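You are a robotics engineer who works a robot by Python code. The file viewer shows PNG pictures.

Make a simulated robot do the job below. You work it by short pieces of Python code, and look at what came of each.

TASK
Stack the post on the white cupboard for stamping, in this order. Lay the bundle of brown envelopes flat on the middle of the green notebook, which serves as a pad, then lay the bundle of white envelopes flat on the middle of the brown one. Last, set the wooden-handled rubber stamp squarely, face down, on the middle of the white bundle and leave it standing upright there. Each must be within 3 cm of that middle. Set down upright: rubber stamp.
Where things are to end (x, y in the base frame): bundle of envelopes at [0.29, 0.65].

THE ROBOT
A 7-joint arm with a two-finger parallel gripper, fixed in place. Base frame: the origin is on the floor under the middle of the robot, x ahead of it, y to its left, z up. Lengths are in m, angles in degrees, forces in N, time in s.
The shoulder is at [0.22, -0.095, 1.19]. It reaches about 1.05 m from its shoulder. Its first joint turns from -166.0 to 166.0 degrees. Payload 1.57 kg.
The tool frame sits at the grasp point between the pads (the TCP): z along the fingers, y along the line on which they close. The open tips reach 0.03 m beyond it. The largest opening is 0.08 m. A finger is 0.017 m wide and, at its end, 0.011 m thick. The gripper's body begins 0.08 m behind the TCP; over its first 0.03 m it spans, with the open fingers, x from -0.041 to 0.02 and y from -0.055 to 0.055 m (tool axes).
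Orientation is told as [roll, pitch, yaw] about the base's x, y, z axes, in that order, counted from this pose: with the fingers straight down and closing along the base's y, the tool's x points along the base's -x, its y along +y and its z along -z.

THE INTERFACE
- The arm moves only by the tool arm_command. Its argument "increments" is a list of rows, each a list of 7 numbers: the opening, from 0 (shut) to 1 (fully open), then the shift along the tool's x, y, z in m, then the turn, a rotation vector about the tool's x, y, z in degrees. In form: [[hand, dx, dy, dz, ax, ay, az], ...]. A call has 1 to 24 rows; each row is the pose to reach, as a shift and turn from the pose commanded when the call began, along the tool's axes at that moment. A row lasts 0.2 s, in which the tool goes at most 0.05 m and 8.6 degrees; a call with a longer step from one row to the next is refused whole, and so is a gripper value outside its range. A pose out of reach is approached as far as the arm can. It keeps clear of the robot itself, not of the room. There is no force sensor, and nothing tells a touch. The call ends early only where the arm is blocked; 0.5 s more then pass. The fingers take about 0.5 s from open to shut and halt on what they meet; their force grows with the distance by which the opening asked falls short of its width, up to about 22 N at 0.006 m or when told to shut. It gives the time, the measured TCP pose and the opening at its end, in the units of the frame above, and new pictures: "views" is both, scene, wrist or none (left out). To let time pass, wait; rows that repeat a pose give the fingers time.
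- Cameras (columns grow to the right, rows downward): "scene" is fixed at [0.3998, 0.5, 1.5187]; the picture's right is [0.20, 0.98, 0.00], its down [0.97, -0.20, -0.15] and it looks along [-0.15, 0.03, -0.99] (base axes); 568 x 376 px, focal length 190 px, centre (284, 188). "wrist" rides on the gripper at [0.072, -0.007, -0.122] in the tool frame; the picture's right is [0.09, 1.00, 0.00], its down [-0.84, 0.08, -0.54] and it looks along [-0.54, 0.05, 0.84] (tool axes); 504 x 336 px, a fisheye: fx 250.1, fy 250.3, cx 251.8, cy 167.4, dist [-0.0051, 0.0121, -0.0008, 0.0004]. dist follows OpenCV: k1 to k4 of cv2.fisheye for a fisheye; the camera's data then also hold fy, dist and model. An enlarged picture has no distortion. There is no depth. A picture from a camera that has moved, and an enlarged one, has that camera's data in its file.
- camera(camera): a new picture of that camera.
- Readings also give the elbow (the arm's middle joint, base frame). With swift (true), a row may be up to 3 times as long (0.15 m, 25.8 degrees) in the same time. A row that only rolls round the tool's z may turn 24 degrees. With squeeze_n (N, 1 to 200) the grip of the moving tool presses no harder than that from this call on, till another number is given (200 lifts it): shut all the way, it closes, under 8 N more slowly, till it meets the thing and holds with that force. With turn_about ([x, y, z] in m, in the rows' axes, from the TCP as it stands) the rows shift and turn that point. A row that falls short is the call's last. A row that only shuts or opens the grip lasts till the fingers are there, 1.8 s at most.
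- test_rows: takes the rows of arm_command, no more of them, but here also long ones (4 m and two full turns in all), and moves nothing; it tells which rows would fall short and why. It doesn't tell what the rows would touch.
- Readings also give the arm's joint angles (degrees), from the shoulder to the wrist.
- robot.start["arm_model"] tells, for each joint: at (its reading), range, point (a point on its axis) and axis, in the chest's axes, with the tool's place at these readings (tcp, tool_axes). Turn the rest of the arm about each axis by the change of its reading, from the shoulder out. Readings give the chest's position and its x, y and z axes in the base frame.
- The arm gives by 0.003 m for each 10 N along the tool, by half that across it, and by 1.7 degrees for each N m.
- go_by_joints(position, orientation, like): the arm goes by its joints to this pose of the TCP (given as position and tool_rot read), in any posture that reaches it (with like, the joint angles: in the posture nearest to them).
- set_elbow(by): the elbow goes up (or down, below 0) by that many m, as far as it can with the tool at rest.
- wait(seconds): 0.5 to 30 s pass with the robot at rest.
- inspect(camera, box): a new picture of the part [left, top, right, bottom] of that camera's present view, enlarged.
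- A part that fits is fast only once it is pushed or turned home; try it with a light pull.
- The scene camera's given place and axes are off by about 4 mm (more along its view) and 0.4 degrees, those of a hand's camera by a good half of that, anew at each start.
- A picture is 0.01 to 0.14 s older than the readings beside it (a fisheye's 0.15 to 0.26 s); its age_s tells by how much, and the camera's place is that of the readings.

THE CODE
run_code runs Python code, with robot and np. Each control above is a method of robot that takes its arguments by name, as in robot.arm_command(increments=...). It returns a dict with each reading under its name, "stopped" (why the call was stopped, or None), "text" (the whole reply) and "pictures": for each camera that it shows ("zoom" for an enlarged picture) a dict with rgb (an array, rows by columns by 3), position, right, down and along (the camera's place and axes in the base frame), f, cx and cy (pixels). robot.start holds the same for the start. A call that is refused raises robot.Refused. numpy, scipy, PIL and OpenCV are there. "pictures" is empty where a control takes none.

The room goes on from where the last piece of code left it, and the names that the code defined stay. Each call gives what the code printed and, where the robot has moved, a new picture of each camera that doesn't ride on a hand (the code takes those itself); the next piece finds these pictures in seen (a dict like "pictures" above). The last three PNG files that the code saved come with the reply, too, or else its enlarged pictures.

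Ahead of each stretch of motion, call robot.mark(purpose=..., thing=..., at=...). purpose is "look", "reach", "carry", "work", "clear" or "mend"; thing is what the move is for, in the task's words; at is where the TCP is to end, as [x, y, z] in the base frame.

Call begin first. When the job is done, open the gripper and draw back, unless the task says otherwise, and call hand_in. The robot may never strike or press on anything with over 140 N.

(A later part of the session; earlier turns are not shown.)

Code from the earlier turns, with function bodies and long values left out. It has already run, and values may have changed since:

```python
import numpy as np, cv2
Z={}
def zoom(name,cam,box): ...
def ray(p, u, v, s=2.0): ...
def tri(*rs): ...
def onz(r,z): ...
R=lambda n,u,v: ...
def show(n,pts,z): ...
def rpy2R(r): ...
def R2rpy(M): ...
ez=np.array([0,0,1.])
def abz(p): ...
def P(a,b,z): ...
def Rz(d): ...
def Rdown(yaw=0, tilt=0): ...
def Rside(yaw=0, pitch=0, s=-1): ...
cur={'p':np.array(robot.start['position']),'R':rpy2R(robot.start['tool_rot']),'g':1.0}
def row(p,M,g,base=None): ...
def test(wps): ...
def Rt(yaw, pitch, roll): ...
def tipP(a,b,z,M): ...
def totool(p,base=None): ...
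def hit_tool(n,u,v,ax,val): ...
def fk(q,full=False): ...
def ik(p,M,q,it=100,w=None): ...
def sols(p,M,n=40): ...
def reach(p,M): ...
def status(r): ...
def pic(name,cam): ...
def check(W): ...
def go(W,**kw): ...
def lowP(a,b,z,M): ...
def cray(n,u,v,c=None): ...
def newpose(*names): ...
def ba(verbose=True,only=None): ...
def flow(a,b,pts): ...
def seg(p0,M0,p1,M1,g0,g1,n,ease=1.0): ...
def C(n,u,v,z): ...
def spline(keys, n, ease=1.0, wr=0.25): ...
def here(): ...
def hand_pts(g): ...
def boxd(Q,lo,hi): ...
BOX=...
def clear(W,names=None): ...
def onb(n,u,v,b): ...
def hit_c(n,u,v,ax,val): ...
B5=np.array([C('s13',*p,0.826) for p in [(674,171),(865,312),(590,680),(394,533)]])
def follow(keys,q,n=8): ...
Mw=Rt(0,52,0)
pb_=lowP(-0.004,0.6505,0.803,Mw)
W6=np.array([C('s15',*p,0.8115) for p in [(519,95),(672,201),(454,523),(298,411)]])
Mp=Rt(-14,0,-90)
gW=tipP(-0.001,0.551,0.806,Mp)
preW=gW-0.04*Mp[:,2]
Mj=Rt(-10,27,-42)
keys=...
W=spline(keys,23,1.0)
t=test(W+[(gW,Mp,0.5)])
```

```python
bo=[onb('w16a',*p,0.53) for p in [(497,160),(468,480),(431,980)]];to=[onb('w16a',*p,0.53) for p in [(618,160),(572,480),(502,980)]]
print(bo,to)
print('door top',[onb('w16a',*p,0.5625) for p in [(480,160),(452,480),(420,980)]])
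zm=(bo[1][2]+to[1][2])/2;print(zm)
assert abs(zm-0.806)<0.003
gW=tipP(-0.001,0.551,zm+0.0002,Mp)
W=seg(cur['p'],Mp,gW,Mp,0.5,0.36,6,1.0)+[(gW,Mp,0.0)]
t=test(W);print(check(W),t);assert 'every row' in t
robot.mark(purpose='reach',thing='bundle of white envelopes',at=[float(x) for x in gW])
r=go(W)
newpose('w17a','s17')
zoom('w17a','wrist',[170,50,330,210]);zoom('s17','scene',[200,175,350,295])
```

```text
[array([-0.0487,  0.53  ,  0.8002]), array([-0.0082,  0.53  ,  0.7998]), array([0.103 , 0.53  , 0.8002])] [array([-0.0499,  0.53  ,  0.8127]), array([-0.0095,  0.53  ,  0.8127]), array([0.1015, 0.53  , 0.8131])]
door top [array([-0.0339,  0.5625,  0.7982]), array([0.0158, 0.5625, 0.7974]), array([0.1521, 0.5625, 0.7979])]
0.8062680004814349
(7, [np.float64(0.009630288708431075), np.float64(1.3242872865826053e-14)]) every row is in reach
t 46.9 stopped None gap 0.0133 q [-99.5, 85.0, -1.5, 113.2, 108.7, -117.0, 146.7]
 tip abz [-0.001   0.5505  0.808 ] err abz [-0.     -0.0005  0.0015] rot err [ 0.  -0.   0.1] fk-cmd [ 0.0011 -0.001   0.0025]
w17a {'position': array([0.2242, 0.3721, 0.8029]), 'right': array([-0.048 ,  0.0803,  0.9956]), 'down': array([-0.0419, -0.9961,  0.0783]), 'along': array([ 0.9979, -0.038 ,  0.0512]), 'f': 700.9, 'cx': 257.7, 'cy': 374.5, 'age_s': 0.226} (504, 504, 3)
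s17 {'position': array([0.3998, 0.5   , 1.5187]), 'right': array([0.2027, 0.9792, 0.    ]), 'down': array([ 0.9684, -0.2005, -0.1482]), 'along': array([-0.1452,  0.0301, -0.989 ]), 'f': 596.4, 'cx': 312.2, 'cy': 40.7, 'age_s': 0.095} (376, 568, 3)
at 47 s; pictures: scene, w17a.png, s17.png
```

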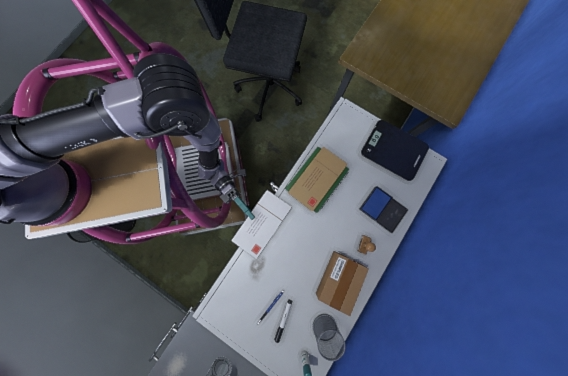

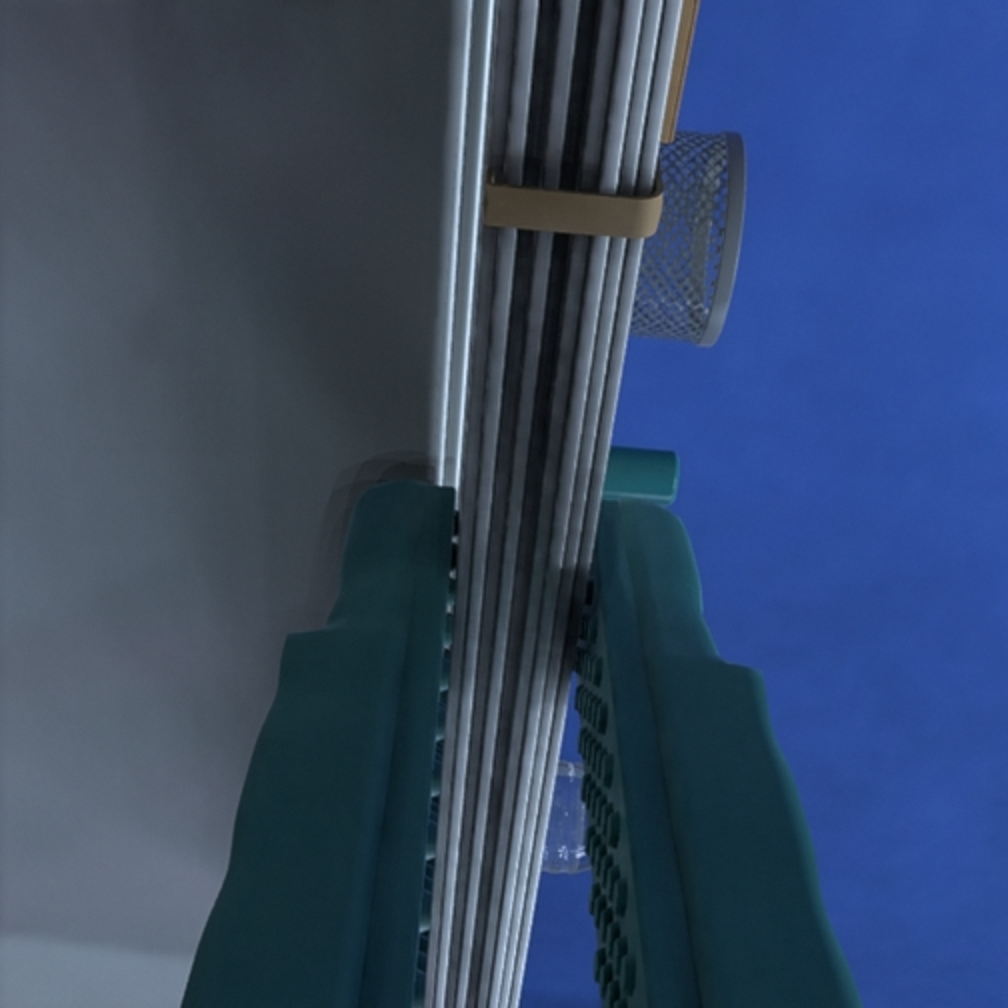

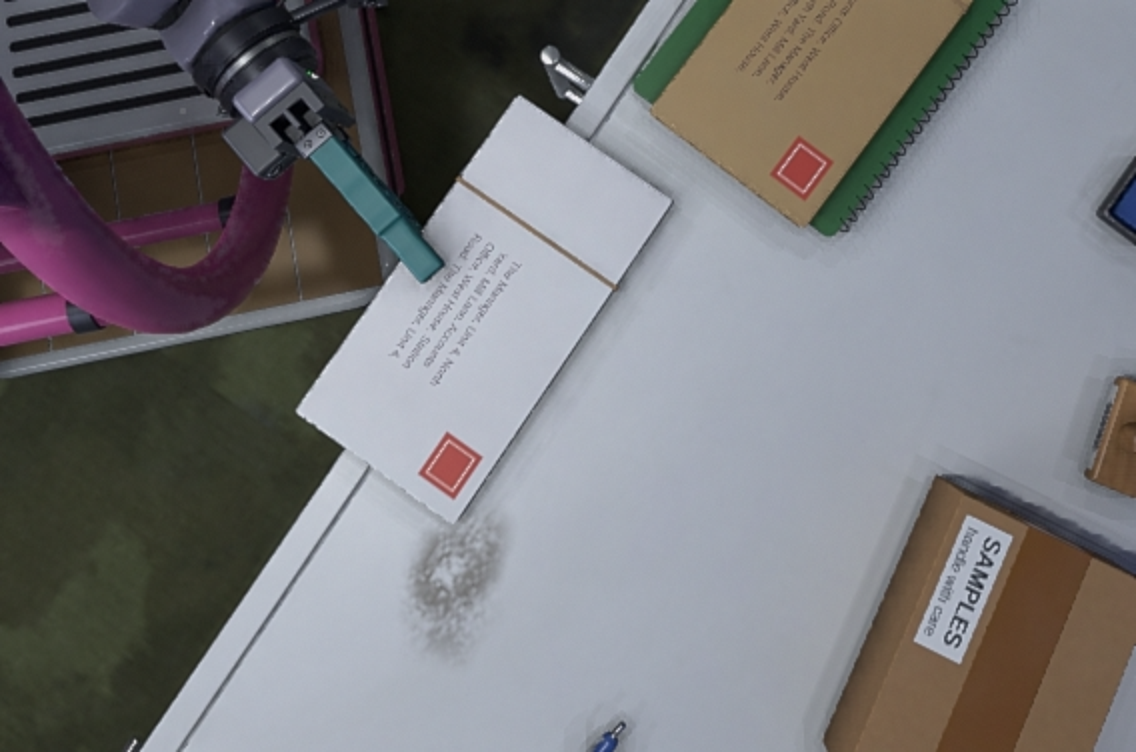

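```python
Mq=Rt(-17.3,0,-90)
plW=tipP(-0.258,0.584,0.8334,Mq)
keys=[here(),(gW+0.036*ez,Mp,0),(tipP(-0.05,0.558,0.866,Mp),Mp,0),(tipP(-0.215,0.58,0.864,Mq),Mq,0),(plW+0.012*ez,Mq,0),(plW,Mq,0)]
W=spline(keys,18,1.0)
for w in W: print(abz(w[0]+0.03*w[1][:,2]))
t=test(W);print(check(W),t);clear(W,['cup','note','brown','handles'])
assert 'every row' in t
robot.mark(purpose='carry',thing='bundle of white envelopes',at=[float(x) for x in plW])
r=go(W)
newpose('w18a','s18')
zoom('w18a','wrist',[170,50,330,210]);zoom('s18','scene',[250,125,370,220])
```

```text
[-0.001   0.551   0.8101]
[-0.001  0.551  0.82 ]
[-0.001   0.551   0.8337]
[-0.0021  0.5512  0.8461]
[-0.0185  0.5535  0.8581]
[-0.0454  0.5574  0.8657]
[-0.0688  0.5607  0.866 ]
[-0.093   0.5641  0.8659]
[-0.1179  0.5677  0.8657]
[-0.1428  0.5711  0.8655]
[-0.1672  0.5743  0.8651]
[-0.1903  0.5772  0.8646]
[-0.2117  0.5797  0.8641]
[-0.2343  0.5819  0.8607]
[-0.2527  0.5835  0.8528]
[-0.258  0.584  0.845]
[-0.258   0.584   0.8368]
[-0.258   0.584   0.8334]
(18, [np.float64(0.028298920424465853), np.float64(0.7425281683922048)]) every row is in reach
cup [ 8 12 24 36 48 55 55 55 55 54 52 51 50 46 38 31 22 19]
note [142 141 141 141 130 107  86  67  51  45  44  44  43  40  32  24  16  12]
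brown [143 143 143 142 127 103  82  62  45  39  36  34  32  28  21  16  13  13]
handles [42 51 63 73 77 78 76 73 70 71 76 75 80 89 98 99 97 97]
t 50.9 stopped None gap 0.0133 q [-101.7, 86.8, 13.2, 73.9, 112.4, -120.1, 108.7]
 tip abz [-0.2583  0.5835  0.8335] err abz [-0.0003 -0.0005  0.    ] rot err [-0.2  0.  -0. ] fk-cmd [ 0.0013 -0.001   0.0012]
w18a {'position': array([0.0676, 0.5869, 0.8281]), 'right': array([-0.0439,  0.0801,  0.9959]), 'down': array([-0.0987, -0.9923,  0.0754]), 'along': array([ 0.9942, -0.095 ,  0.0514]), 'f': 700.9, 'cx': 257.7, 'cy': 374.5, 'age_s': 0.222} (504, 504, 3)
s18 {'position': array([0.3998, 0.5   , 1.5187]), 'right': array([0.2027, 0.9792, 0.    ]), 'down': array([ 0.9684, -0.2005, -0.1482]), 'along': array([-0.1452,  0.0301, -0.989 ]), 'f': 753.4, 'cx': 181.1, 'cy': 249.3, 'age_s': 0.091} (376, 568, 3)
at 51 s; pictures: scene, w18a.png, s18.png
```

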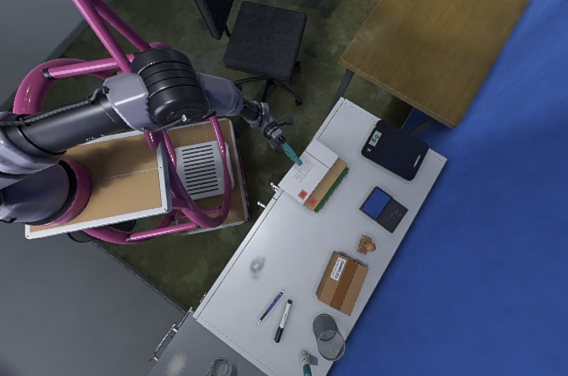

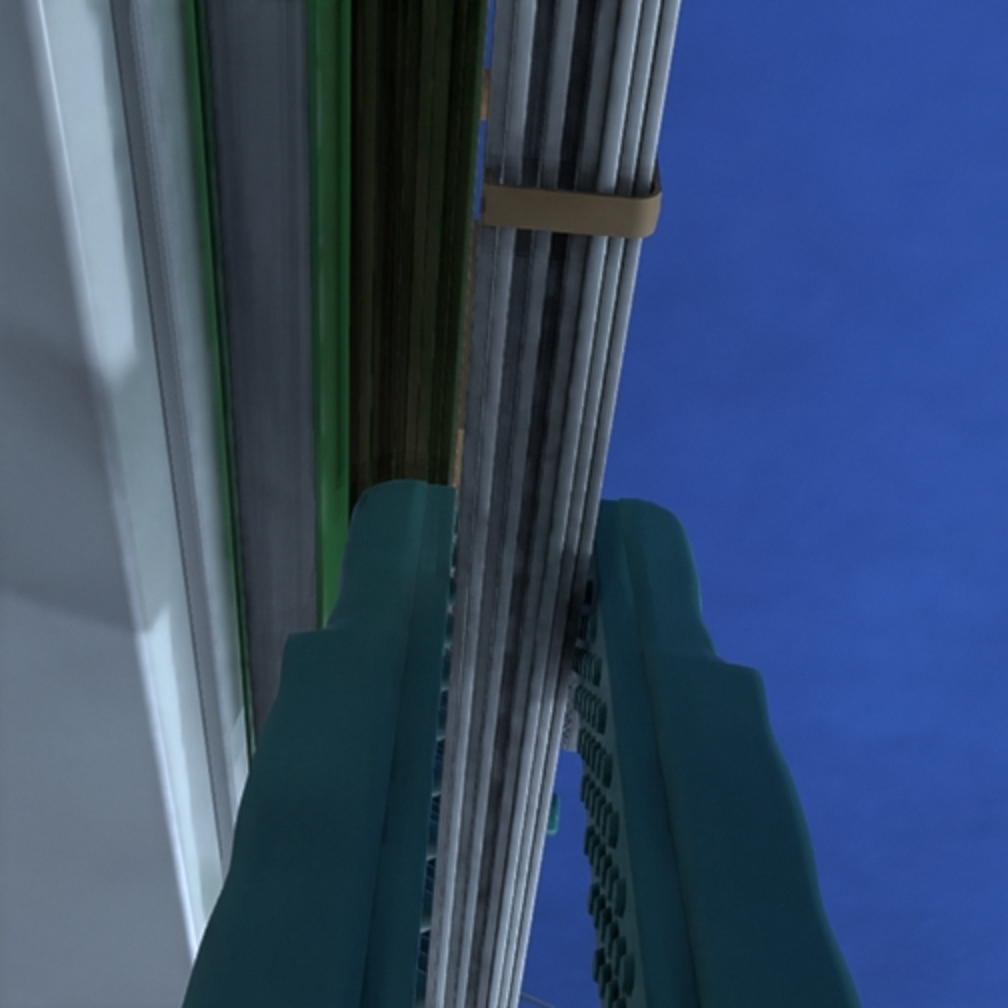

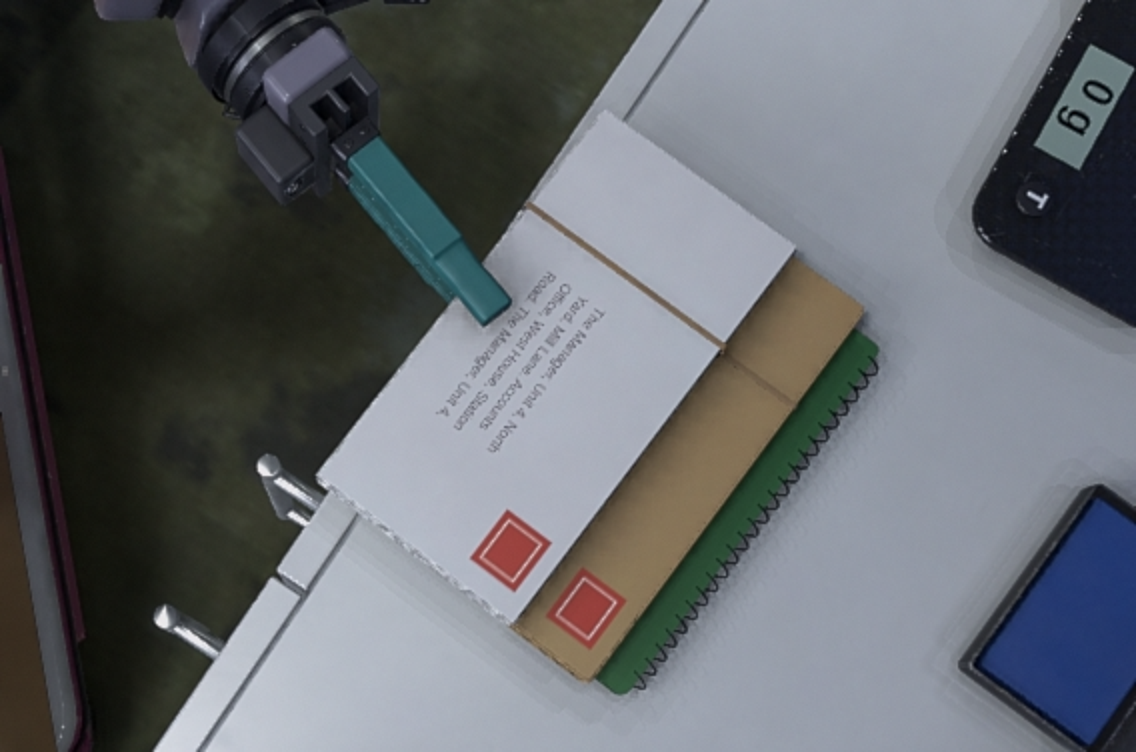

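```python
W7=np.array([C('s18',*p,0.8398) for p in [(606,110),(795,247),(512,621),(317,476)]]);print(W7,W7.mean(0))
e=B5[0][:2]-B5[3][:2];e/=np.linalg.norm(e);nrm=np.array([e[1],-e[0]]);nrm*=np.sign(nrm[1])
print('margin',(W7.mean(0)[:2]-B5[3][:2])@nrm,nrm)
print('brown top',[onb('w18a',*p,0.607) for p in [(478,100),(452,450)]],'white bottom',[onb('w18a',*p,0.564) for p in [(490,100),(462,450)]],'note top',[onb('w18a',*p,0.588) for p in [(313,200),(319,600)]])
```

```text
[[-0.3709  0.5703  0.8398]
 [-0.3639  0.6792  0.8398]
 [-0.1453  0.6659  0.8398]
 [-0.1505  0.5564  0.8398]] [-0.2577  0.6179  0.8398]
margin 0.012221062097944803 [0.0605 0.9982]
brown top [array([-0.2995,  0.607 ,  0.8252]), array([-0.2547,  0.607 ,  0.8249])] white bottom [array([-0.32  ,  0.564 ,  0.8266]), array([-0.2887,  0.564 ,  0.8264])] note top [array([-0.2975,  0.588 ,  0.8106]), array([-0.2449,  0.588 ,  0.8101])]
at 51 s; pictures: none, as the robot has not moved
```

```python
g2=0.3
outW=plW-0.034*Mq[:,2]
W=[(plW,Mq,g2)]+seg(plW,Mq,outW,Mq,g2,g2,5,1.0)
t=test(W);assert 'every row' in t
robot.mark(purpose='clear',thing='bundle of white envelopes',at=[float(x) for x in outW])
r=go(W)
newpose('w19a','s19')
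zoom('w19a','wrist',[170,50,330,210]);zoom('s19','scene',[250,125,370,220])
print('moved px',flow(Z['s18']['rgb'],Z['s19']['rgb'],[(795,247),(511,550),(317,476),(586,608),(878,350),(620,692)]))
```

```text
t 53.0 stopped None gap 0.0242 q [-105.1, 86.6, 12.8, 74.6, 116.6, -121.6, 110.5]
 tip abz [-0.2672  0.5509  0.832 ] err abz [ 0.0009 -0.0006 -0.0015] rot err [-0.2     0.1     0.0002] fk-cmd [ 0.001  -0.0012  0.0006]
w19a {'position': array([0.0384, 0.5717, 0.8265]), 'right': array([-0.0453,  0.0816,  0.9956]), 'down': array([-0.0983, -0.9922,  0.0769]), 'along': array([ 0.9942, -0.0944,  0.053 ]), 'f': 700.9, 'cx': 257.7, 'cy': 374.5, 'age_s': 0.22} (504, 504, 3)
s19 {'position': array([0.3998, 0.5   , 1.5187]), 'right': array([0.2027, 0.9792, 0.    ]), 'down': array([ 0.9684, -0.2005, -0.1482]), 'along': array([-0.1452,  0.0301, -0.989 ]), 'f': 753.4, 'cx': 181.1, 'cy': 249.3, 'age_s': 0.122} (376, 568, 3)
moved px [[-0.4022  0.158 ]
 [-0.4196  0.1595]
 [-0.3673  0.1182]
 [-0.0225 -0.0006]
 [-0.0024  0.0271]
 [-0.0002  0.0001]]
at 53 s; pictures: scene, w19a.png, s19.png
```

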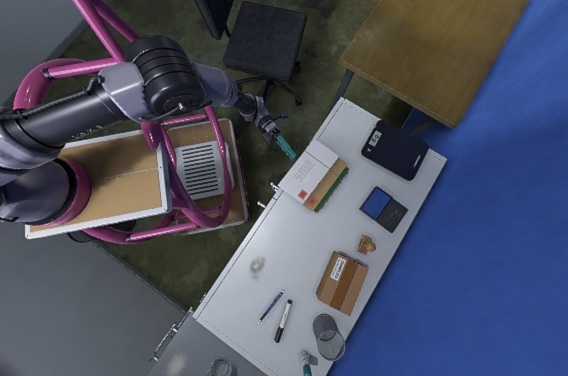

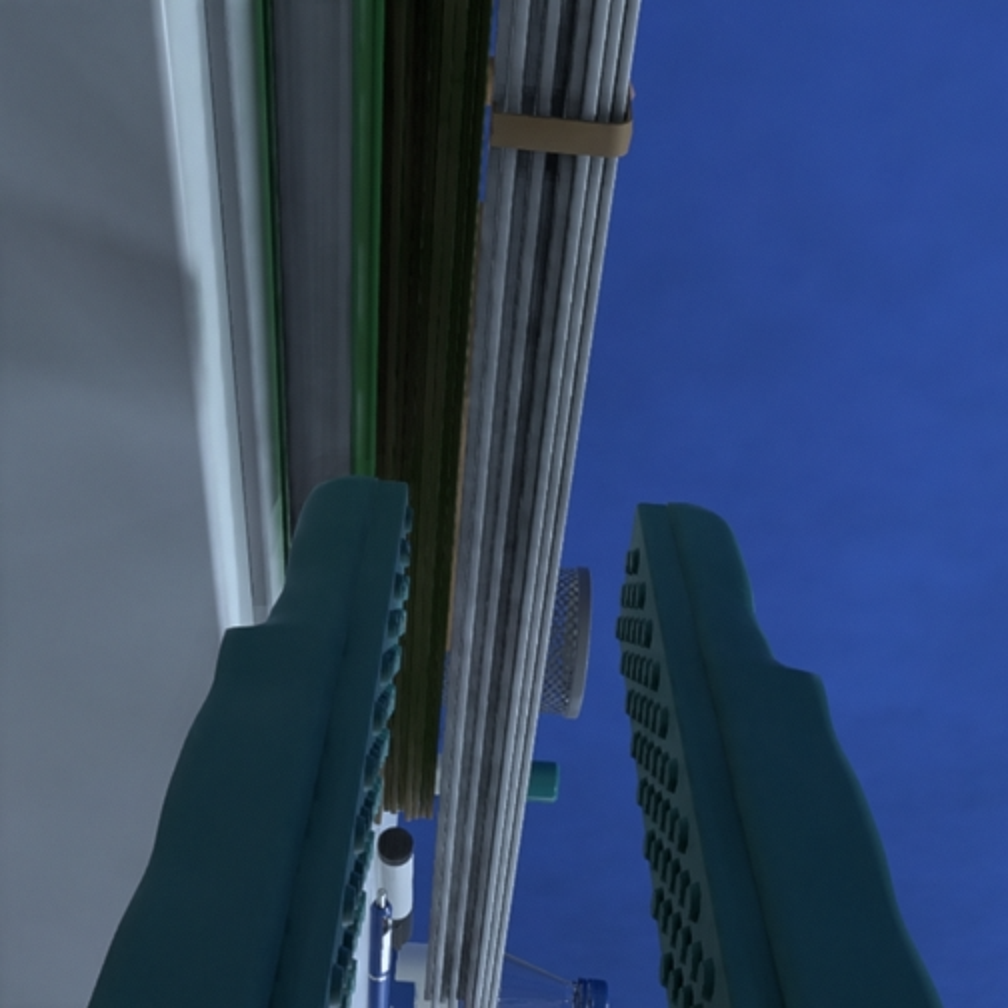

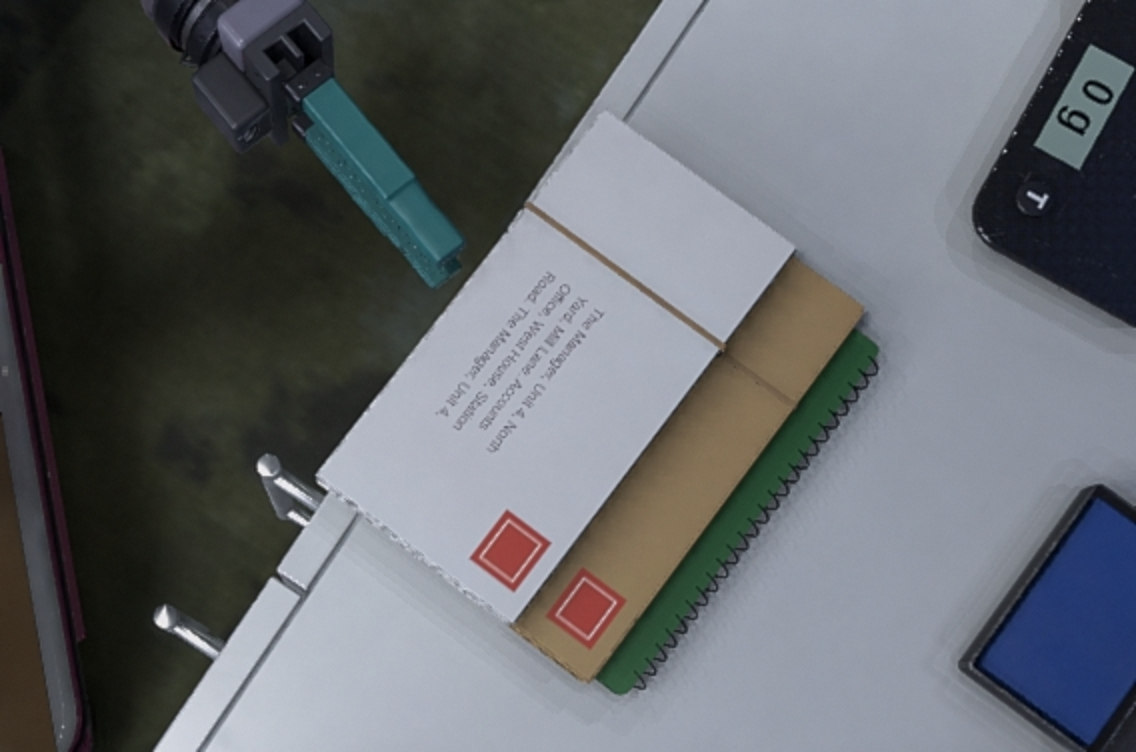

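```python
M5=Rt(-3.5,0,-90)
c0=tipP(-0.2613,0.557,0.836,M5);c1=tipP(-0.2596,0.586,0.836,M5)
W=seg(cur['p'],Mq,c0,M5,0,0,4,0.7)+seg(c0,M5,c1,M5,0,0,4,0.9)
t=test(W);print(check(W),t);assert 'every row' in t
robot.mark(purpose='work',thing='bundle of white envelopes',at=[float(x) for x in tipP(-0.2584,0.606,0.836,M5)])
r=go(W)
newpose('s20');zoom('s20','scene',[250,125,370,220])
mv=flow(Z['s18']['rgb'],Z['s20']['rgb'],[(863,312),(590,680),(878,350),(620,692)]);print('moved px',mv)
```

```text
(8, [np.float64(0.009713521810189677), np.float64(4.355625000000005)]) every row is in reach
t 55.0 stopped None gap 0.0 q [-100.4, 83.2, 10.9, 86.2, 97.5, -115.2, 113.5]
 tip abz [-0.2595  0.5859  0.8357] err abz [ 0.0001 -0.0001 -0.0002] rot err [ 0.1    -0.0002 -0.2   ] fk-cmd [ 0.001  -0.001   0.0011]
s20 {'position': array([0.3998, 0.5   , 1.5187]), 'right': array([0.2027, 0.9792, 0.    ]), 'down': array([ 0.9684, -0.2005, -0.1482]), 'along': array([-0.1452,  0.0301, -0.989 ]), 'f': 753.4, 'cx': 181.1, 'cy': 249.3, 'age_s': 0.12} (376, 568, 3)
moved px [[-0.0872 -0.638 ]
 [-0.0092 -0.0444]
 [-0.0187  0.0373]
 [ 0.0264  0.0014]]
at 55 s; pictures: scene, s20.png
```

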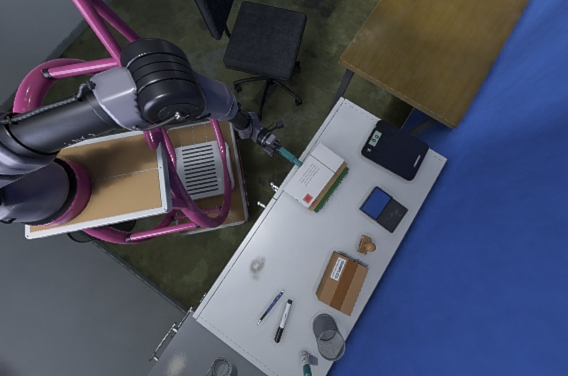

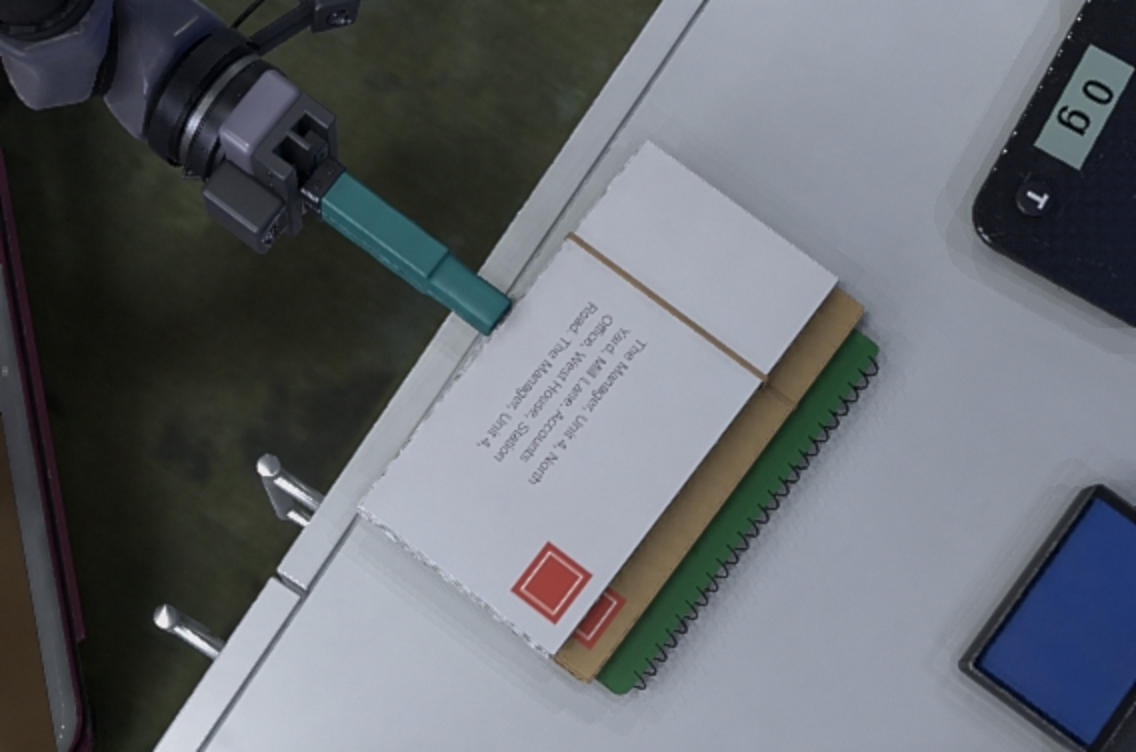

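```python
c2=tipP(-0.2584,0.6055,0.836,M5)
W=seg(cur['p'],M5,c2,M5,0,0,4,1.0)
robot.mark(purpose='work',thing='bundle of white envelopes',at=[float(x) for x in c2])
r=go(W)
newpose('s21');zoom('s21','scene',[250,125,370,220])
prs=[((516,215),(374,418)),((640,265),(374,418)),((640,265),(815,383))]
print('neck base',abz(onz(cray('w14a',600,486),0.823)),abz(onz(cray('s_stamp',538,374),0.823)))
for nm,a,b in [('top back -a',(638,266),(375,418)),('top back +a',(551,532),(812,383)),('top front +a',(440,478),(820,556)),('top front -a',(518,222),(388,585)),('label tl',(500,238),(437,615)),('label tr',(432,456),(803,581))]:
    x,e=tri(cray('s_stamp',*a),cray('w14a',*b));print(nm,abz(x),np.round(e,4))
x,e=tri(cray('s_stamp',627,407),cray('w12a',584,380));print('knob',abz(x),e)
o,d=cray('w12a',584,336);o2,d2=cray('w12a',584,424);print('knob dia',np.linalg.norm(d-d2)*np.linalg.norm(x-o))
```

```text
t 56.2 stopped None gap 0.0 q [-98.8, 83.4, 10.7, 84.7, 94.9, -113.3, 111.4]
 tip abz [-0.2595  0.606   0.8365] err abz [-0.0011  0.0005  0.0006] rot err [ 0.1    -0.0003 -0.3   ] fk-cmd [ 0.0009 -0.0003  0.0017]
s21 {'position': array([0.3998, 0.5   , 1.5187]), 'right': array([0.2027, 0.9792, 0.    ]), 'down': array([ 0.9684, -0.2005, -0.1482]), 'along': array([-0.1452,  0.0301, -0.989 ]), 'f': 753.4, 'cx': 181.1, 'cy': 249.3, 'age_s': 0.119} (376, 568, 3)
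neck base [-0.1382  0.9204  0.823 ] [-0.1485  0.9278  0.823 ]
top back -a [-0.1826  0.9389  0.8102] [0.0007 0.0007]
top back +a [-0.123   0.9512  0.8116] [0.001 0.001]
top front +a [-0.1191  0.9256  0.8105] [0.001 0.001]
top front -a [-0.1754  0.9123  0.8113] [0. 0.]
label tl [-0.1707  0.911   0.8092] [0.0006 0.0006]
label tr [-0.1222  0.9225  0.8091] [0.0008 0.0008]
knob [-0.15    0.9315  0.8588] [0.0008113807914591465, 0.00081138079145917]
knob dia 0.030958051108214483
at 56 s; pictures: scene, s21.png
```

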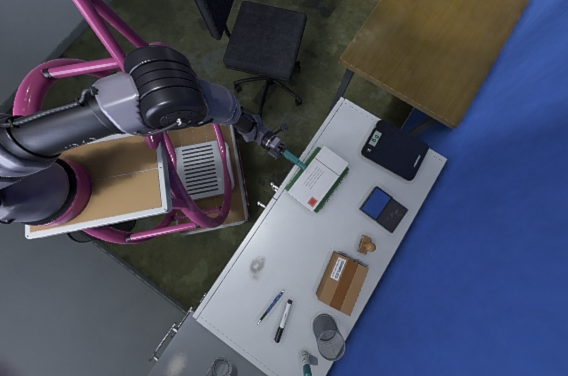

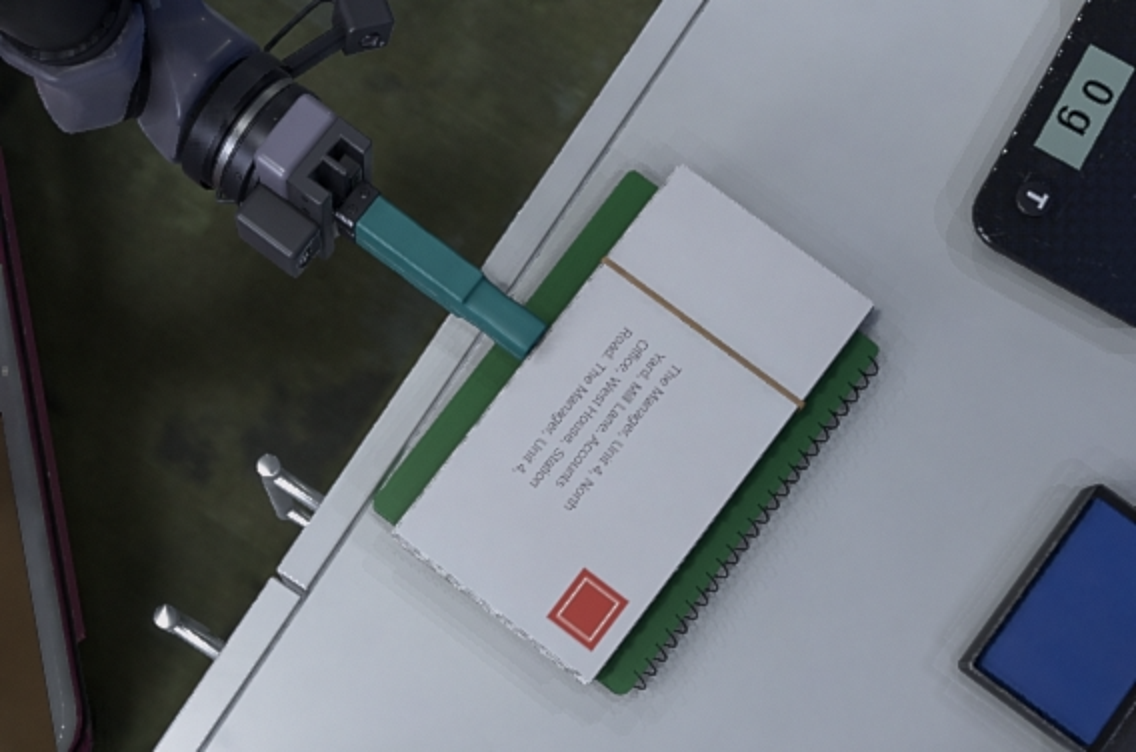

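```python
W8=np.array([C('s21',*p,0.8392) for p in [(680,165),(874,304),(588,680),(391,532)]]);print(W8,W8.mean(0),P(*W8.mean(0)))
print('ang',np.degrees(np.arctan2(*((W8[3]+W8[2]-W8[0]-W8[1])[[1,0]]))))
BOX['stack']=([-0.37,0.598,0.812],[-0.143,0.725,0.8395]);BOX.pop('white',None)
BOX['ink']=([-0.33,0.85,0.799],[-0.21,1.01,0.83])
qc=np.array(cur['r']['joint angles'])
K=P(-0.150,0.931,0.8595)
for yw,pit in((12,30),(12,35),(12,40),(18,35),(5,35)):
    Ms=Rt(yw,pit,0);gS=K-0.006*Ms[:,2];preS=gS-0.055*Ms[:,2]
    Ma=Rt(-2,7,-78);Mb=Rt(yw/2,pit*0.65,-36);Mpl=Rt(yw-15.5,pit,0)
    keys=[here(),(tipP(-0.258,0.595,0.848,M5),M5,0),(tipP(-0.25,0.61,0.885,Ma),Ma,0.05),(tipP(-0.19,0.75,0.915,Mb),Mb,0.5),(preS,Ms,0.75)]
    W=spline(keys,22,1.0)
    rest=[(gS,Ms,.7),(gS+0.07*ez,Ms,0),(P(-0.255,0.655,0.93),Mpl,0),(P(-0.255,0.655,0.90),Mpl,0),(P(-0.255,0.60,0.96),Mpl,0)]
    print(yw,pit,check(W),test(keys[1:]+rest))
    print(*follow(keys+rest,qc)[3:],sep='\n')
```

```text
[[-0.3678  0.6137  0.8392]
 [-0.3614  0.7238  0.8392]
 [-0.1425  0.7083  0.8392]
 [-0.1482  0.5985  0.8392]] [-0.255   0.6611  0.8392] [0.2928 0.6452 0.8392]
ang -3.9905762631151926
12 30 (22, [np.float64(0.02840033523495133), np.float64(6.562595752218089)]) every row is in reach
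(array([-57.,  75.,  28.,  74.,  45., -43., 143.]), 0.0)
(array([-60.,  82.,  25.,  58.,  48., -34., 135.]), 0.0)
(array([-60.,  74.,  24.,  64.,  53., -33., 131.]), 0.0001)
(array([-78.,  65.,  28.,  92.,  84., -79., 163.]), 0.0)
(array([-79.,  69.,  28.,  90.,  83., -79., 165.]), 0.0)
(array([-81.,  60.,  29.,  99.,  90., -83., 168.]), 0.0001)
12 35 (22, [np.float64(0.028384972217097352), np.float64(6.660835626767273)]) every row is in reach
(array([-56.,  74.,  29.,  72.,  54., -38., 131.]), 0.0)
(array([-60.,  81.,  26.,  56.,  60., -30., 121.]), 0.0)
(array([-59.,  74.,  25.,  62.,  67., -30., 116.]), 0.0001)
(array([-77.,  64.,  28.,  91.,  87., -73., 157.]), 0.0)
(array([-78.,  67.,  28.,  90.,  85., -73., 159.]), 0.0)
(array([-80.,  59.,  29.,  99.,  91., -77., 162.]), 0.0001)
12 40 (22, [np.float64(0.02836260163973965), np.float64(6.804973410985331)]) every row is in reach
(array([-57.,  73.,  29.,  69.,  67., -33., 117.]), 0.0)
(array([-60.,  81.,  28.,  53.,  76., -28., 102.]), 0.0)
(array([-58.,  74.,  29.,  58.,  83., -30.,  97.]), 0.0001)
(array([-77.,  62.,  28.,  90.,  91., -67., 151.]), 0.0)
(array([-78.,  65.,  27.,  89.,  89., -67., 153.]), 0.0)
(array([-80.,  57.,  29.,  98.,  94., -70., 156.]), 0.0001)
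18 35 (22, [np.float64(0.028487782229467844), np.float64(6.616319025971865)]) every row is in reach
(array([-54.,  73.,  28.,  73.,  44., -32., 133.]), 0.0)
(array([-59.,  80.,  23.,  58.,  50., -23., 125.]), 0.0)
(array([-60.,  72.,  20.,  63.,  57., -21., 121.]), 0.0001)
(array([-77.,  62.,  27.,  94.,  80., -68., 157.]), 0.0)
(array([-77.,  66.,  26.,  93.,  78., -68., 159.]), 0.0)
(array([-79.,  57.,  28., 102.,  84., -72., 161.]), 0.0001)
5 35 (22, [np.float64(0.028277161075256647), np.float64(6.7724503955983195)]) every row is in reach
(array([-59.,  75.,  30.,  69.,  64., -45., 130.]), 0.0)
(array([-61.,  83.,  29.,  54.,  69., -38., 119.]), 0.0)
(array([-60.,  76.,  30.,  59.,  74., -39., 115.]), 0.0001)
(array([-78.,  66.,  30.,  87.,  95., -79., 158.]), 0.0)
(array([-79.,  69.,  29.,  85.,  93., -79., 160.]), 0.0)
(array([-81.,  60.,  31.,  95.,  99., -83., 164.]), 0.0001)
at 56 s; pictures: scene
```

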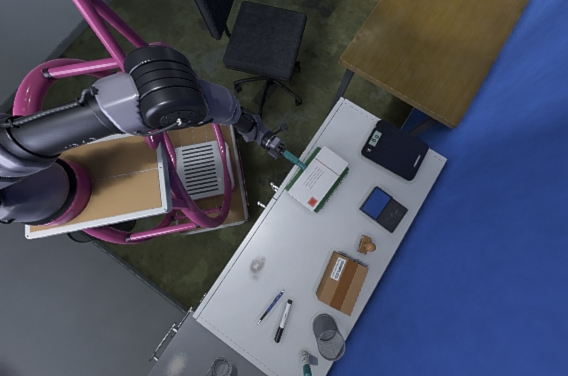

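```python
Ms=Rt(12,38,0);gS=K-0.006*Ms[:,2];preS=gS-0.055*Ms[:,2]
Ma=Rt(-2,7,-78);Mb=Rt(6,25,-36)
keys=[here(),(tipP(-0.258,0.595,0.848,M5),M5,0),(tipP(-0.25,0.61,0.885,Ma),Ma,0.05),(tipP(-0.19,0.75,0.912,Mb),Mb,0.5),(preS,Ms,0.75)]
W=spline(keys,20,1.0)
t=test(W);print(check(W),t);clear(W+[(gS,Ms,0.75)],['cup','stack','parcel','stamp','ink'])
assert 'every row' in t and check(W)[1][1]<8.5
robot.mark(purpose='reach',thing='rubber stamp',at=[float(x) for x in gS])
r=go(W)
newpose('w22','w22a','s22')
pic('w22','wrist');zoom('w22a','wrist',[170,30,330,190]);zoom('s22','scene',[300,195,410,275])
```

```text
(20, [np.float64(0.031118530698706355), np.float64(7.4241873155121025)]) every row is in reach
cup [26 37 49 62 71 76 73 74 81 89 90 90 89 87 84 81 78 75 73 72 39]
stack [-3  3 13 24 31 36 40 43 46 49 50 59 68 72 74 76 82 89 94 96 90]
parcel [302 306 304 297 288 274 254 229 200 170 141 115  90  68  51  41  32  25
  21  20  15]
stamp [307 312 310 303 294 281 262 238 211 183 156 130 104  78  54  33  15   3
   0   1  -8]
ink [249 255 254 250 244 235 220 201 179 155 133 111  91  73  60  54  53  51
  50  49  19]
t 61.3 stopped None gap 0.0621 q [-56.2, 73.3, 29.6, 70.8, 61.2, -35.5, 123.0]
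 tip abz [-0.1446  0.9072  0.8784] err abz [ 0.0003  0.0001 -0.0002] rot err [-0.1576  0.      0.1231] fk-cmd [ 0.0009 -0.001   0.0009]
w22a {'position': array([0.4988, 0.6787, 1.0296]), 'right': array([ 0.8607, -0.5041,  0.0718]), 'down': array([-0.4574, -0.8275, -0.3254]), 'along': array([ 0.2234,  0.2473, -0.9428]), 'f': 678.5, 'cx': 257.9, 'cy': 436.5, 'age_s': 0.211} (504, 504, 3)
s22 {'position': array([0.3998, 0.5   , 1.5187]), 'right': array([0.2027, 0.9792, 0.    ]), 'down': array([ 0.9684, -0.2005, -0.1482]), 'along': array([-0.1452,  0.0301, -0.989 ]), 'f': 894.6, 'cx': -49.7, 'cy': -32.9, 'age_s': 0.08} (376, 568, 3)
at 61 s; pictures: scene, w22.png, w22a.png, s22.png
```

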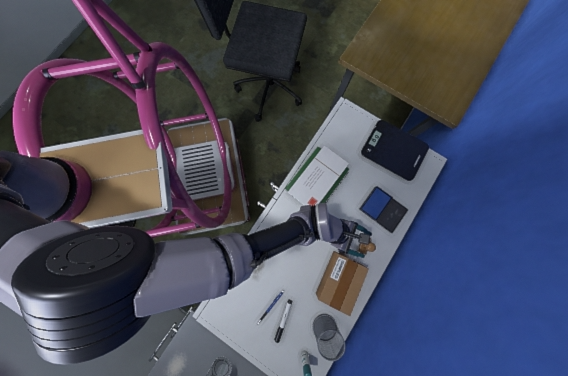

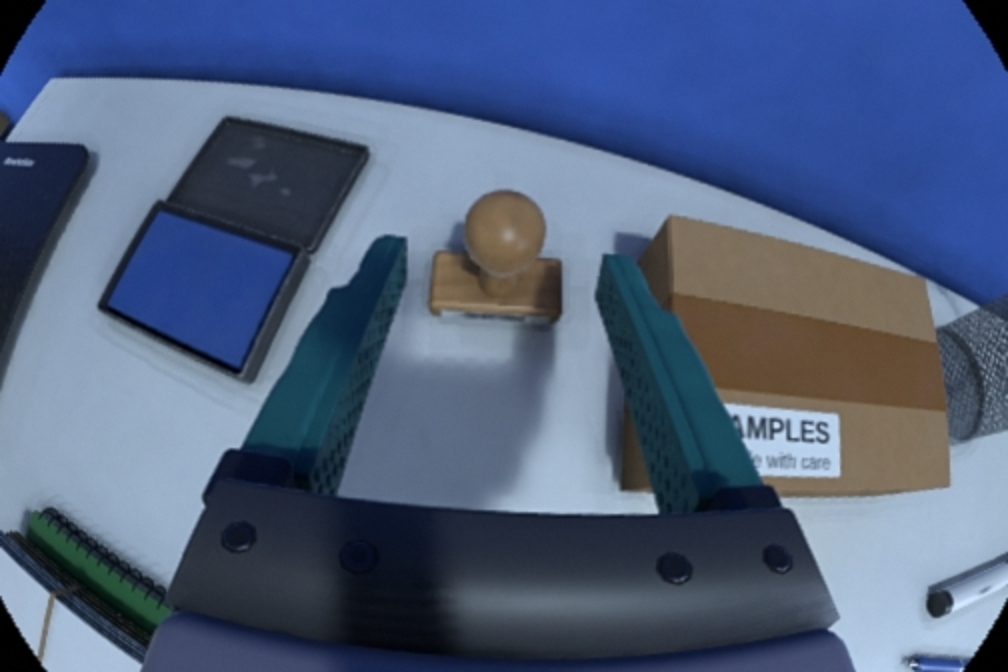

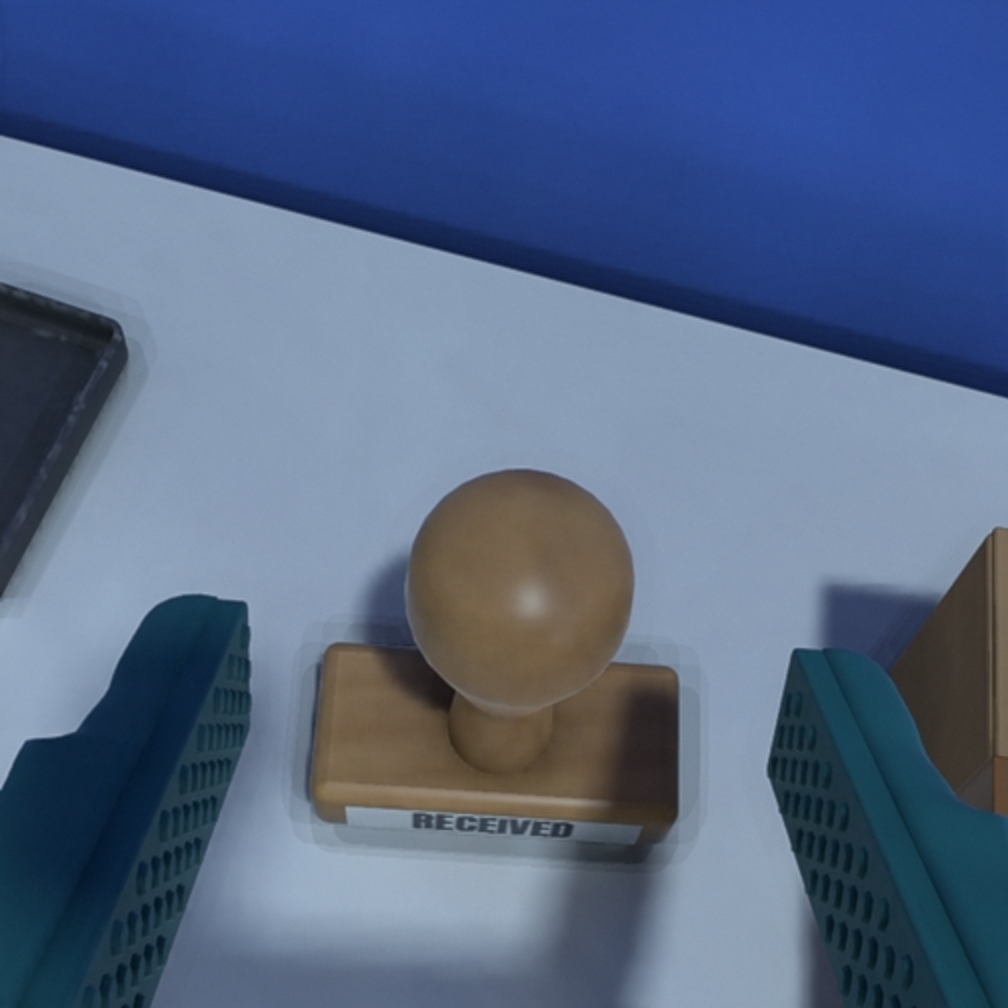

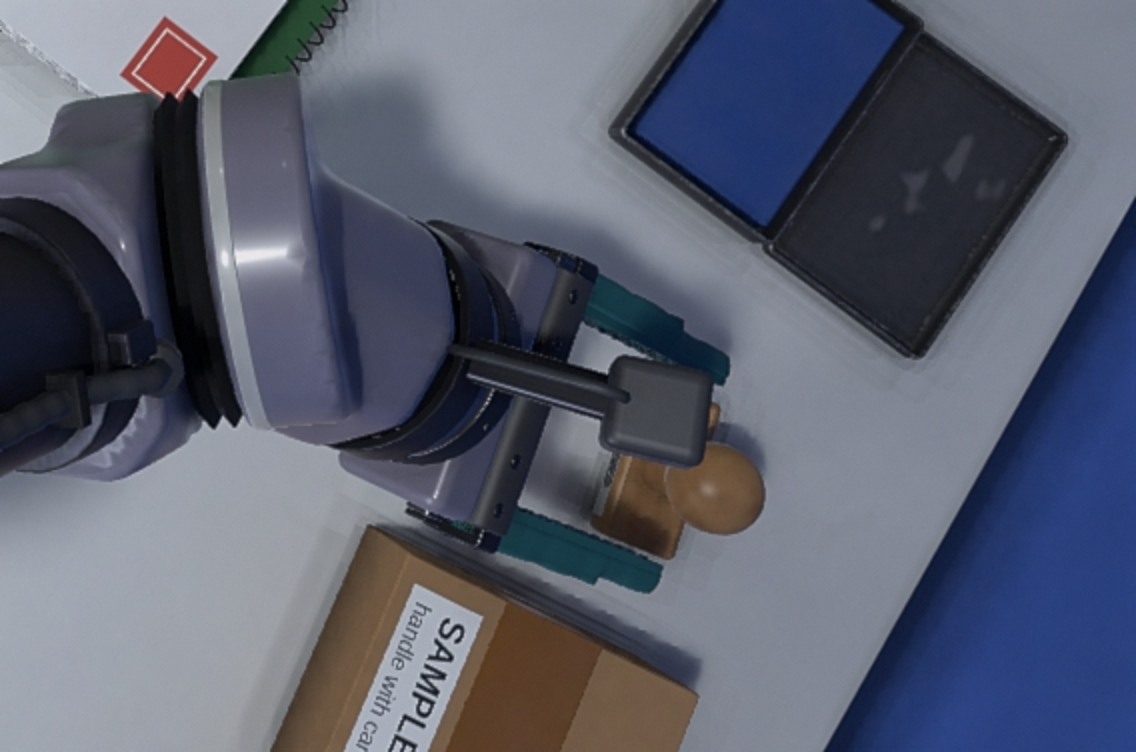

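```python
x,e=tri(cray('s_stamp',627,407),cray('w12a',584,380),cray('w22a',521,582));print('knob',abz(x),e,'in tool',totool(x))
x2,e=tri(cray('w12a',584,380),cray('w22a',521,582));print(abz(x2),e,totool(x2))
for nm,a,b in [('back -a',(638,266),(326,644)),('back +a',(551,532),(679,668)),('label tl',(500,238),(346,805)),('label tr',(432,456),(645,824))]:
    y,e=tri(cray('s_stamp',*a),cray('w22a',*b));print(nm,abz(y),np.round(e,4))
u=C('w22a',346,805,0.817);v=C('w22a',645,824,0.817);print('block angle',np.degrees(np.arctan2(v[1]-u[1],v[0]-u[0])))
K=(x+x2)/2
assert np.linalg.norm(K-P(-0.150,0.931,0.8595))<0.005
gS=K-0.008*Ms[:,2]
W=seg(cur['p'],Ms,gS,Ms,0.75,0.6,6,1.0)+[(gS,Ms,0.0)]
t=test(W);print(check(W),t);assert 'every row' in t
robot.mark(purpose='reach',thing='rubber stamp',at=[float(x) for x in gS])
r=go(W)
newpose('w23a','s23')
zoom('w23a','wrist',[170,70,330,230]);zoom('s23','scene',[300,195,410,275])
```

```text
knob [-0.1499  0.9322  0.859 ] [0.0012115525064514603, 0.0006608314495318525, 0.000824444469490102] in tool [0.0003 0.0004 0.0623]
[-0.15    0.9332  0.859 ] [0.00016311740888502808, 0.00016311740888508855] [0.001  0.0004 0.063 ]
back -a [-0.1805  0.9341  0.8229] [0.0001 0.0001]
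back +a [-0.1226  0.9509  0.8154] [0.0006 0.0006]
label tl [-0.1716  0.9143  0.8037] [0.0006 0.0006]
label tr [-0.1217  0.9227  0.8117] [0.0004 0.0004]
block angle 12.945497144431787
(7, [np.float64(0.013151207168074865), np.float64(7.129410613352256e-15)]) every row is in reach
t 63.8 stopped None gap 0.0294 q [-59.3, 81.0, 27.2, 55.3, 69.0, -28.8, 110.4]
 tip abz [-0.1532  0.9496  0.8438] err abz [ 0.0002 -0.0001 -0.0016] rot err [-0.1362 -0.0998  0.185 ] fk-cmd [ 0.0018 -0.0005  0.0011]
w23a {'position': array([0.5234, 0.7167, 0.9957]), 'right': array([ 0.8603, -0.5051,  0.0695]), 'down': array([-0.4592, -0.8268, -0.3249]), 'along': array([ 0.2216,  0.2476, -0.9431]), 'f': 719.4, 'cx': 257.9, 'cy': 309.8, 'age_s': 0.209} (504, 504, 3)
s23 {'position': array([0.3998, 0.5   , 1.5187]), 'right': array([0.2027, 0.9792, 0.    ]), 'down': array([ 0.9684, -0.2005, -0.1482]), 'along': array([-0.1452,  0.0301, -0.989 ]), 'f': 894.6, 'cx': -49.7, 'cy': -32.9, 'age_s': 0.111} (376, 568, 3)
at 64 s; pictures: scene, w23a.png, s23.png
```

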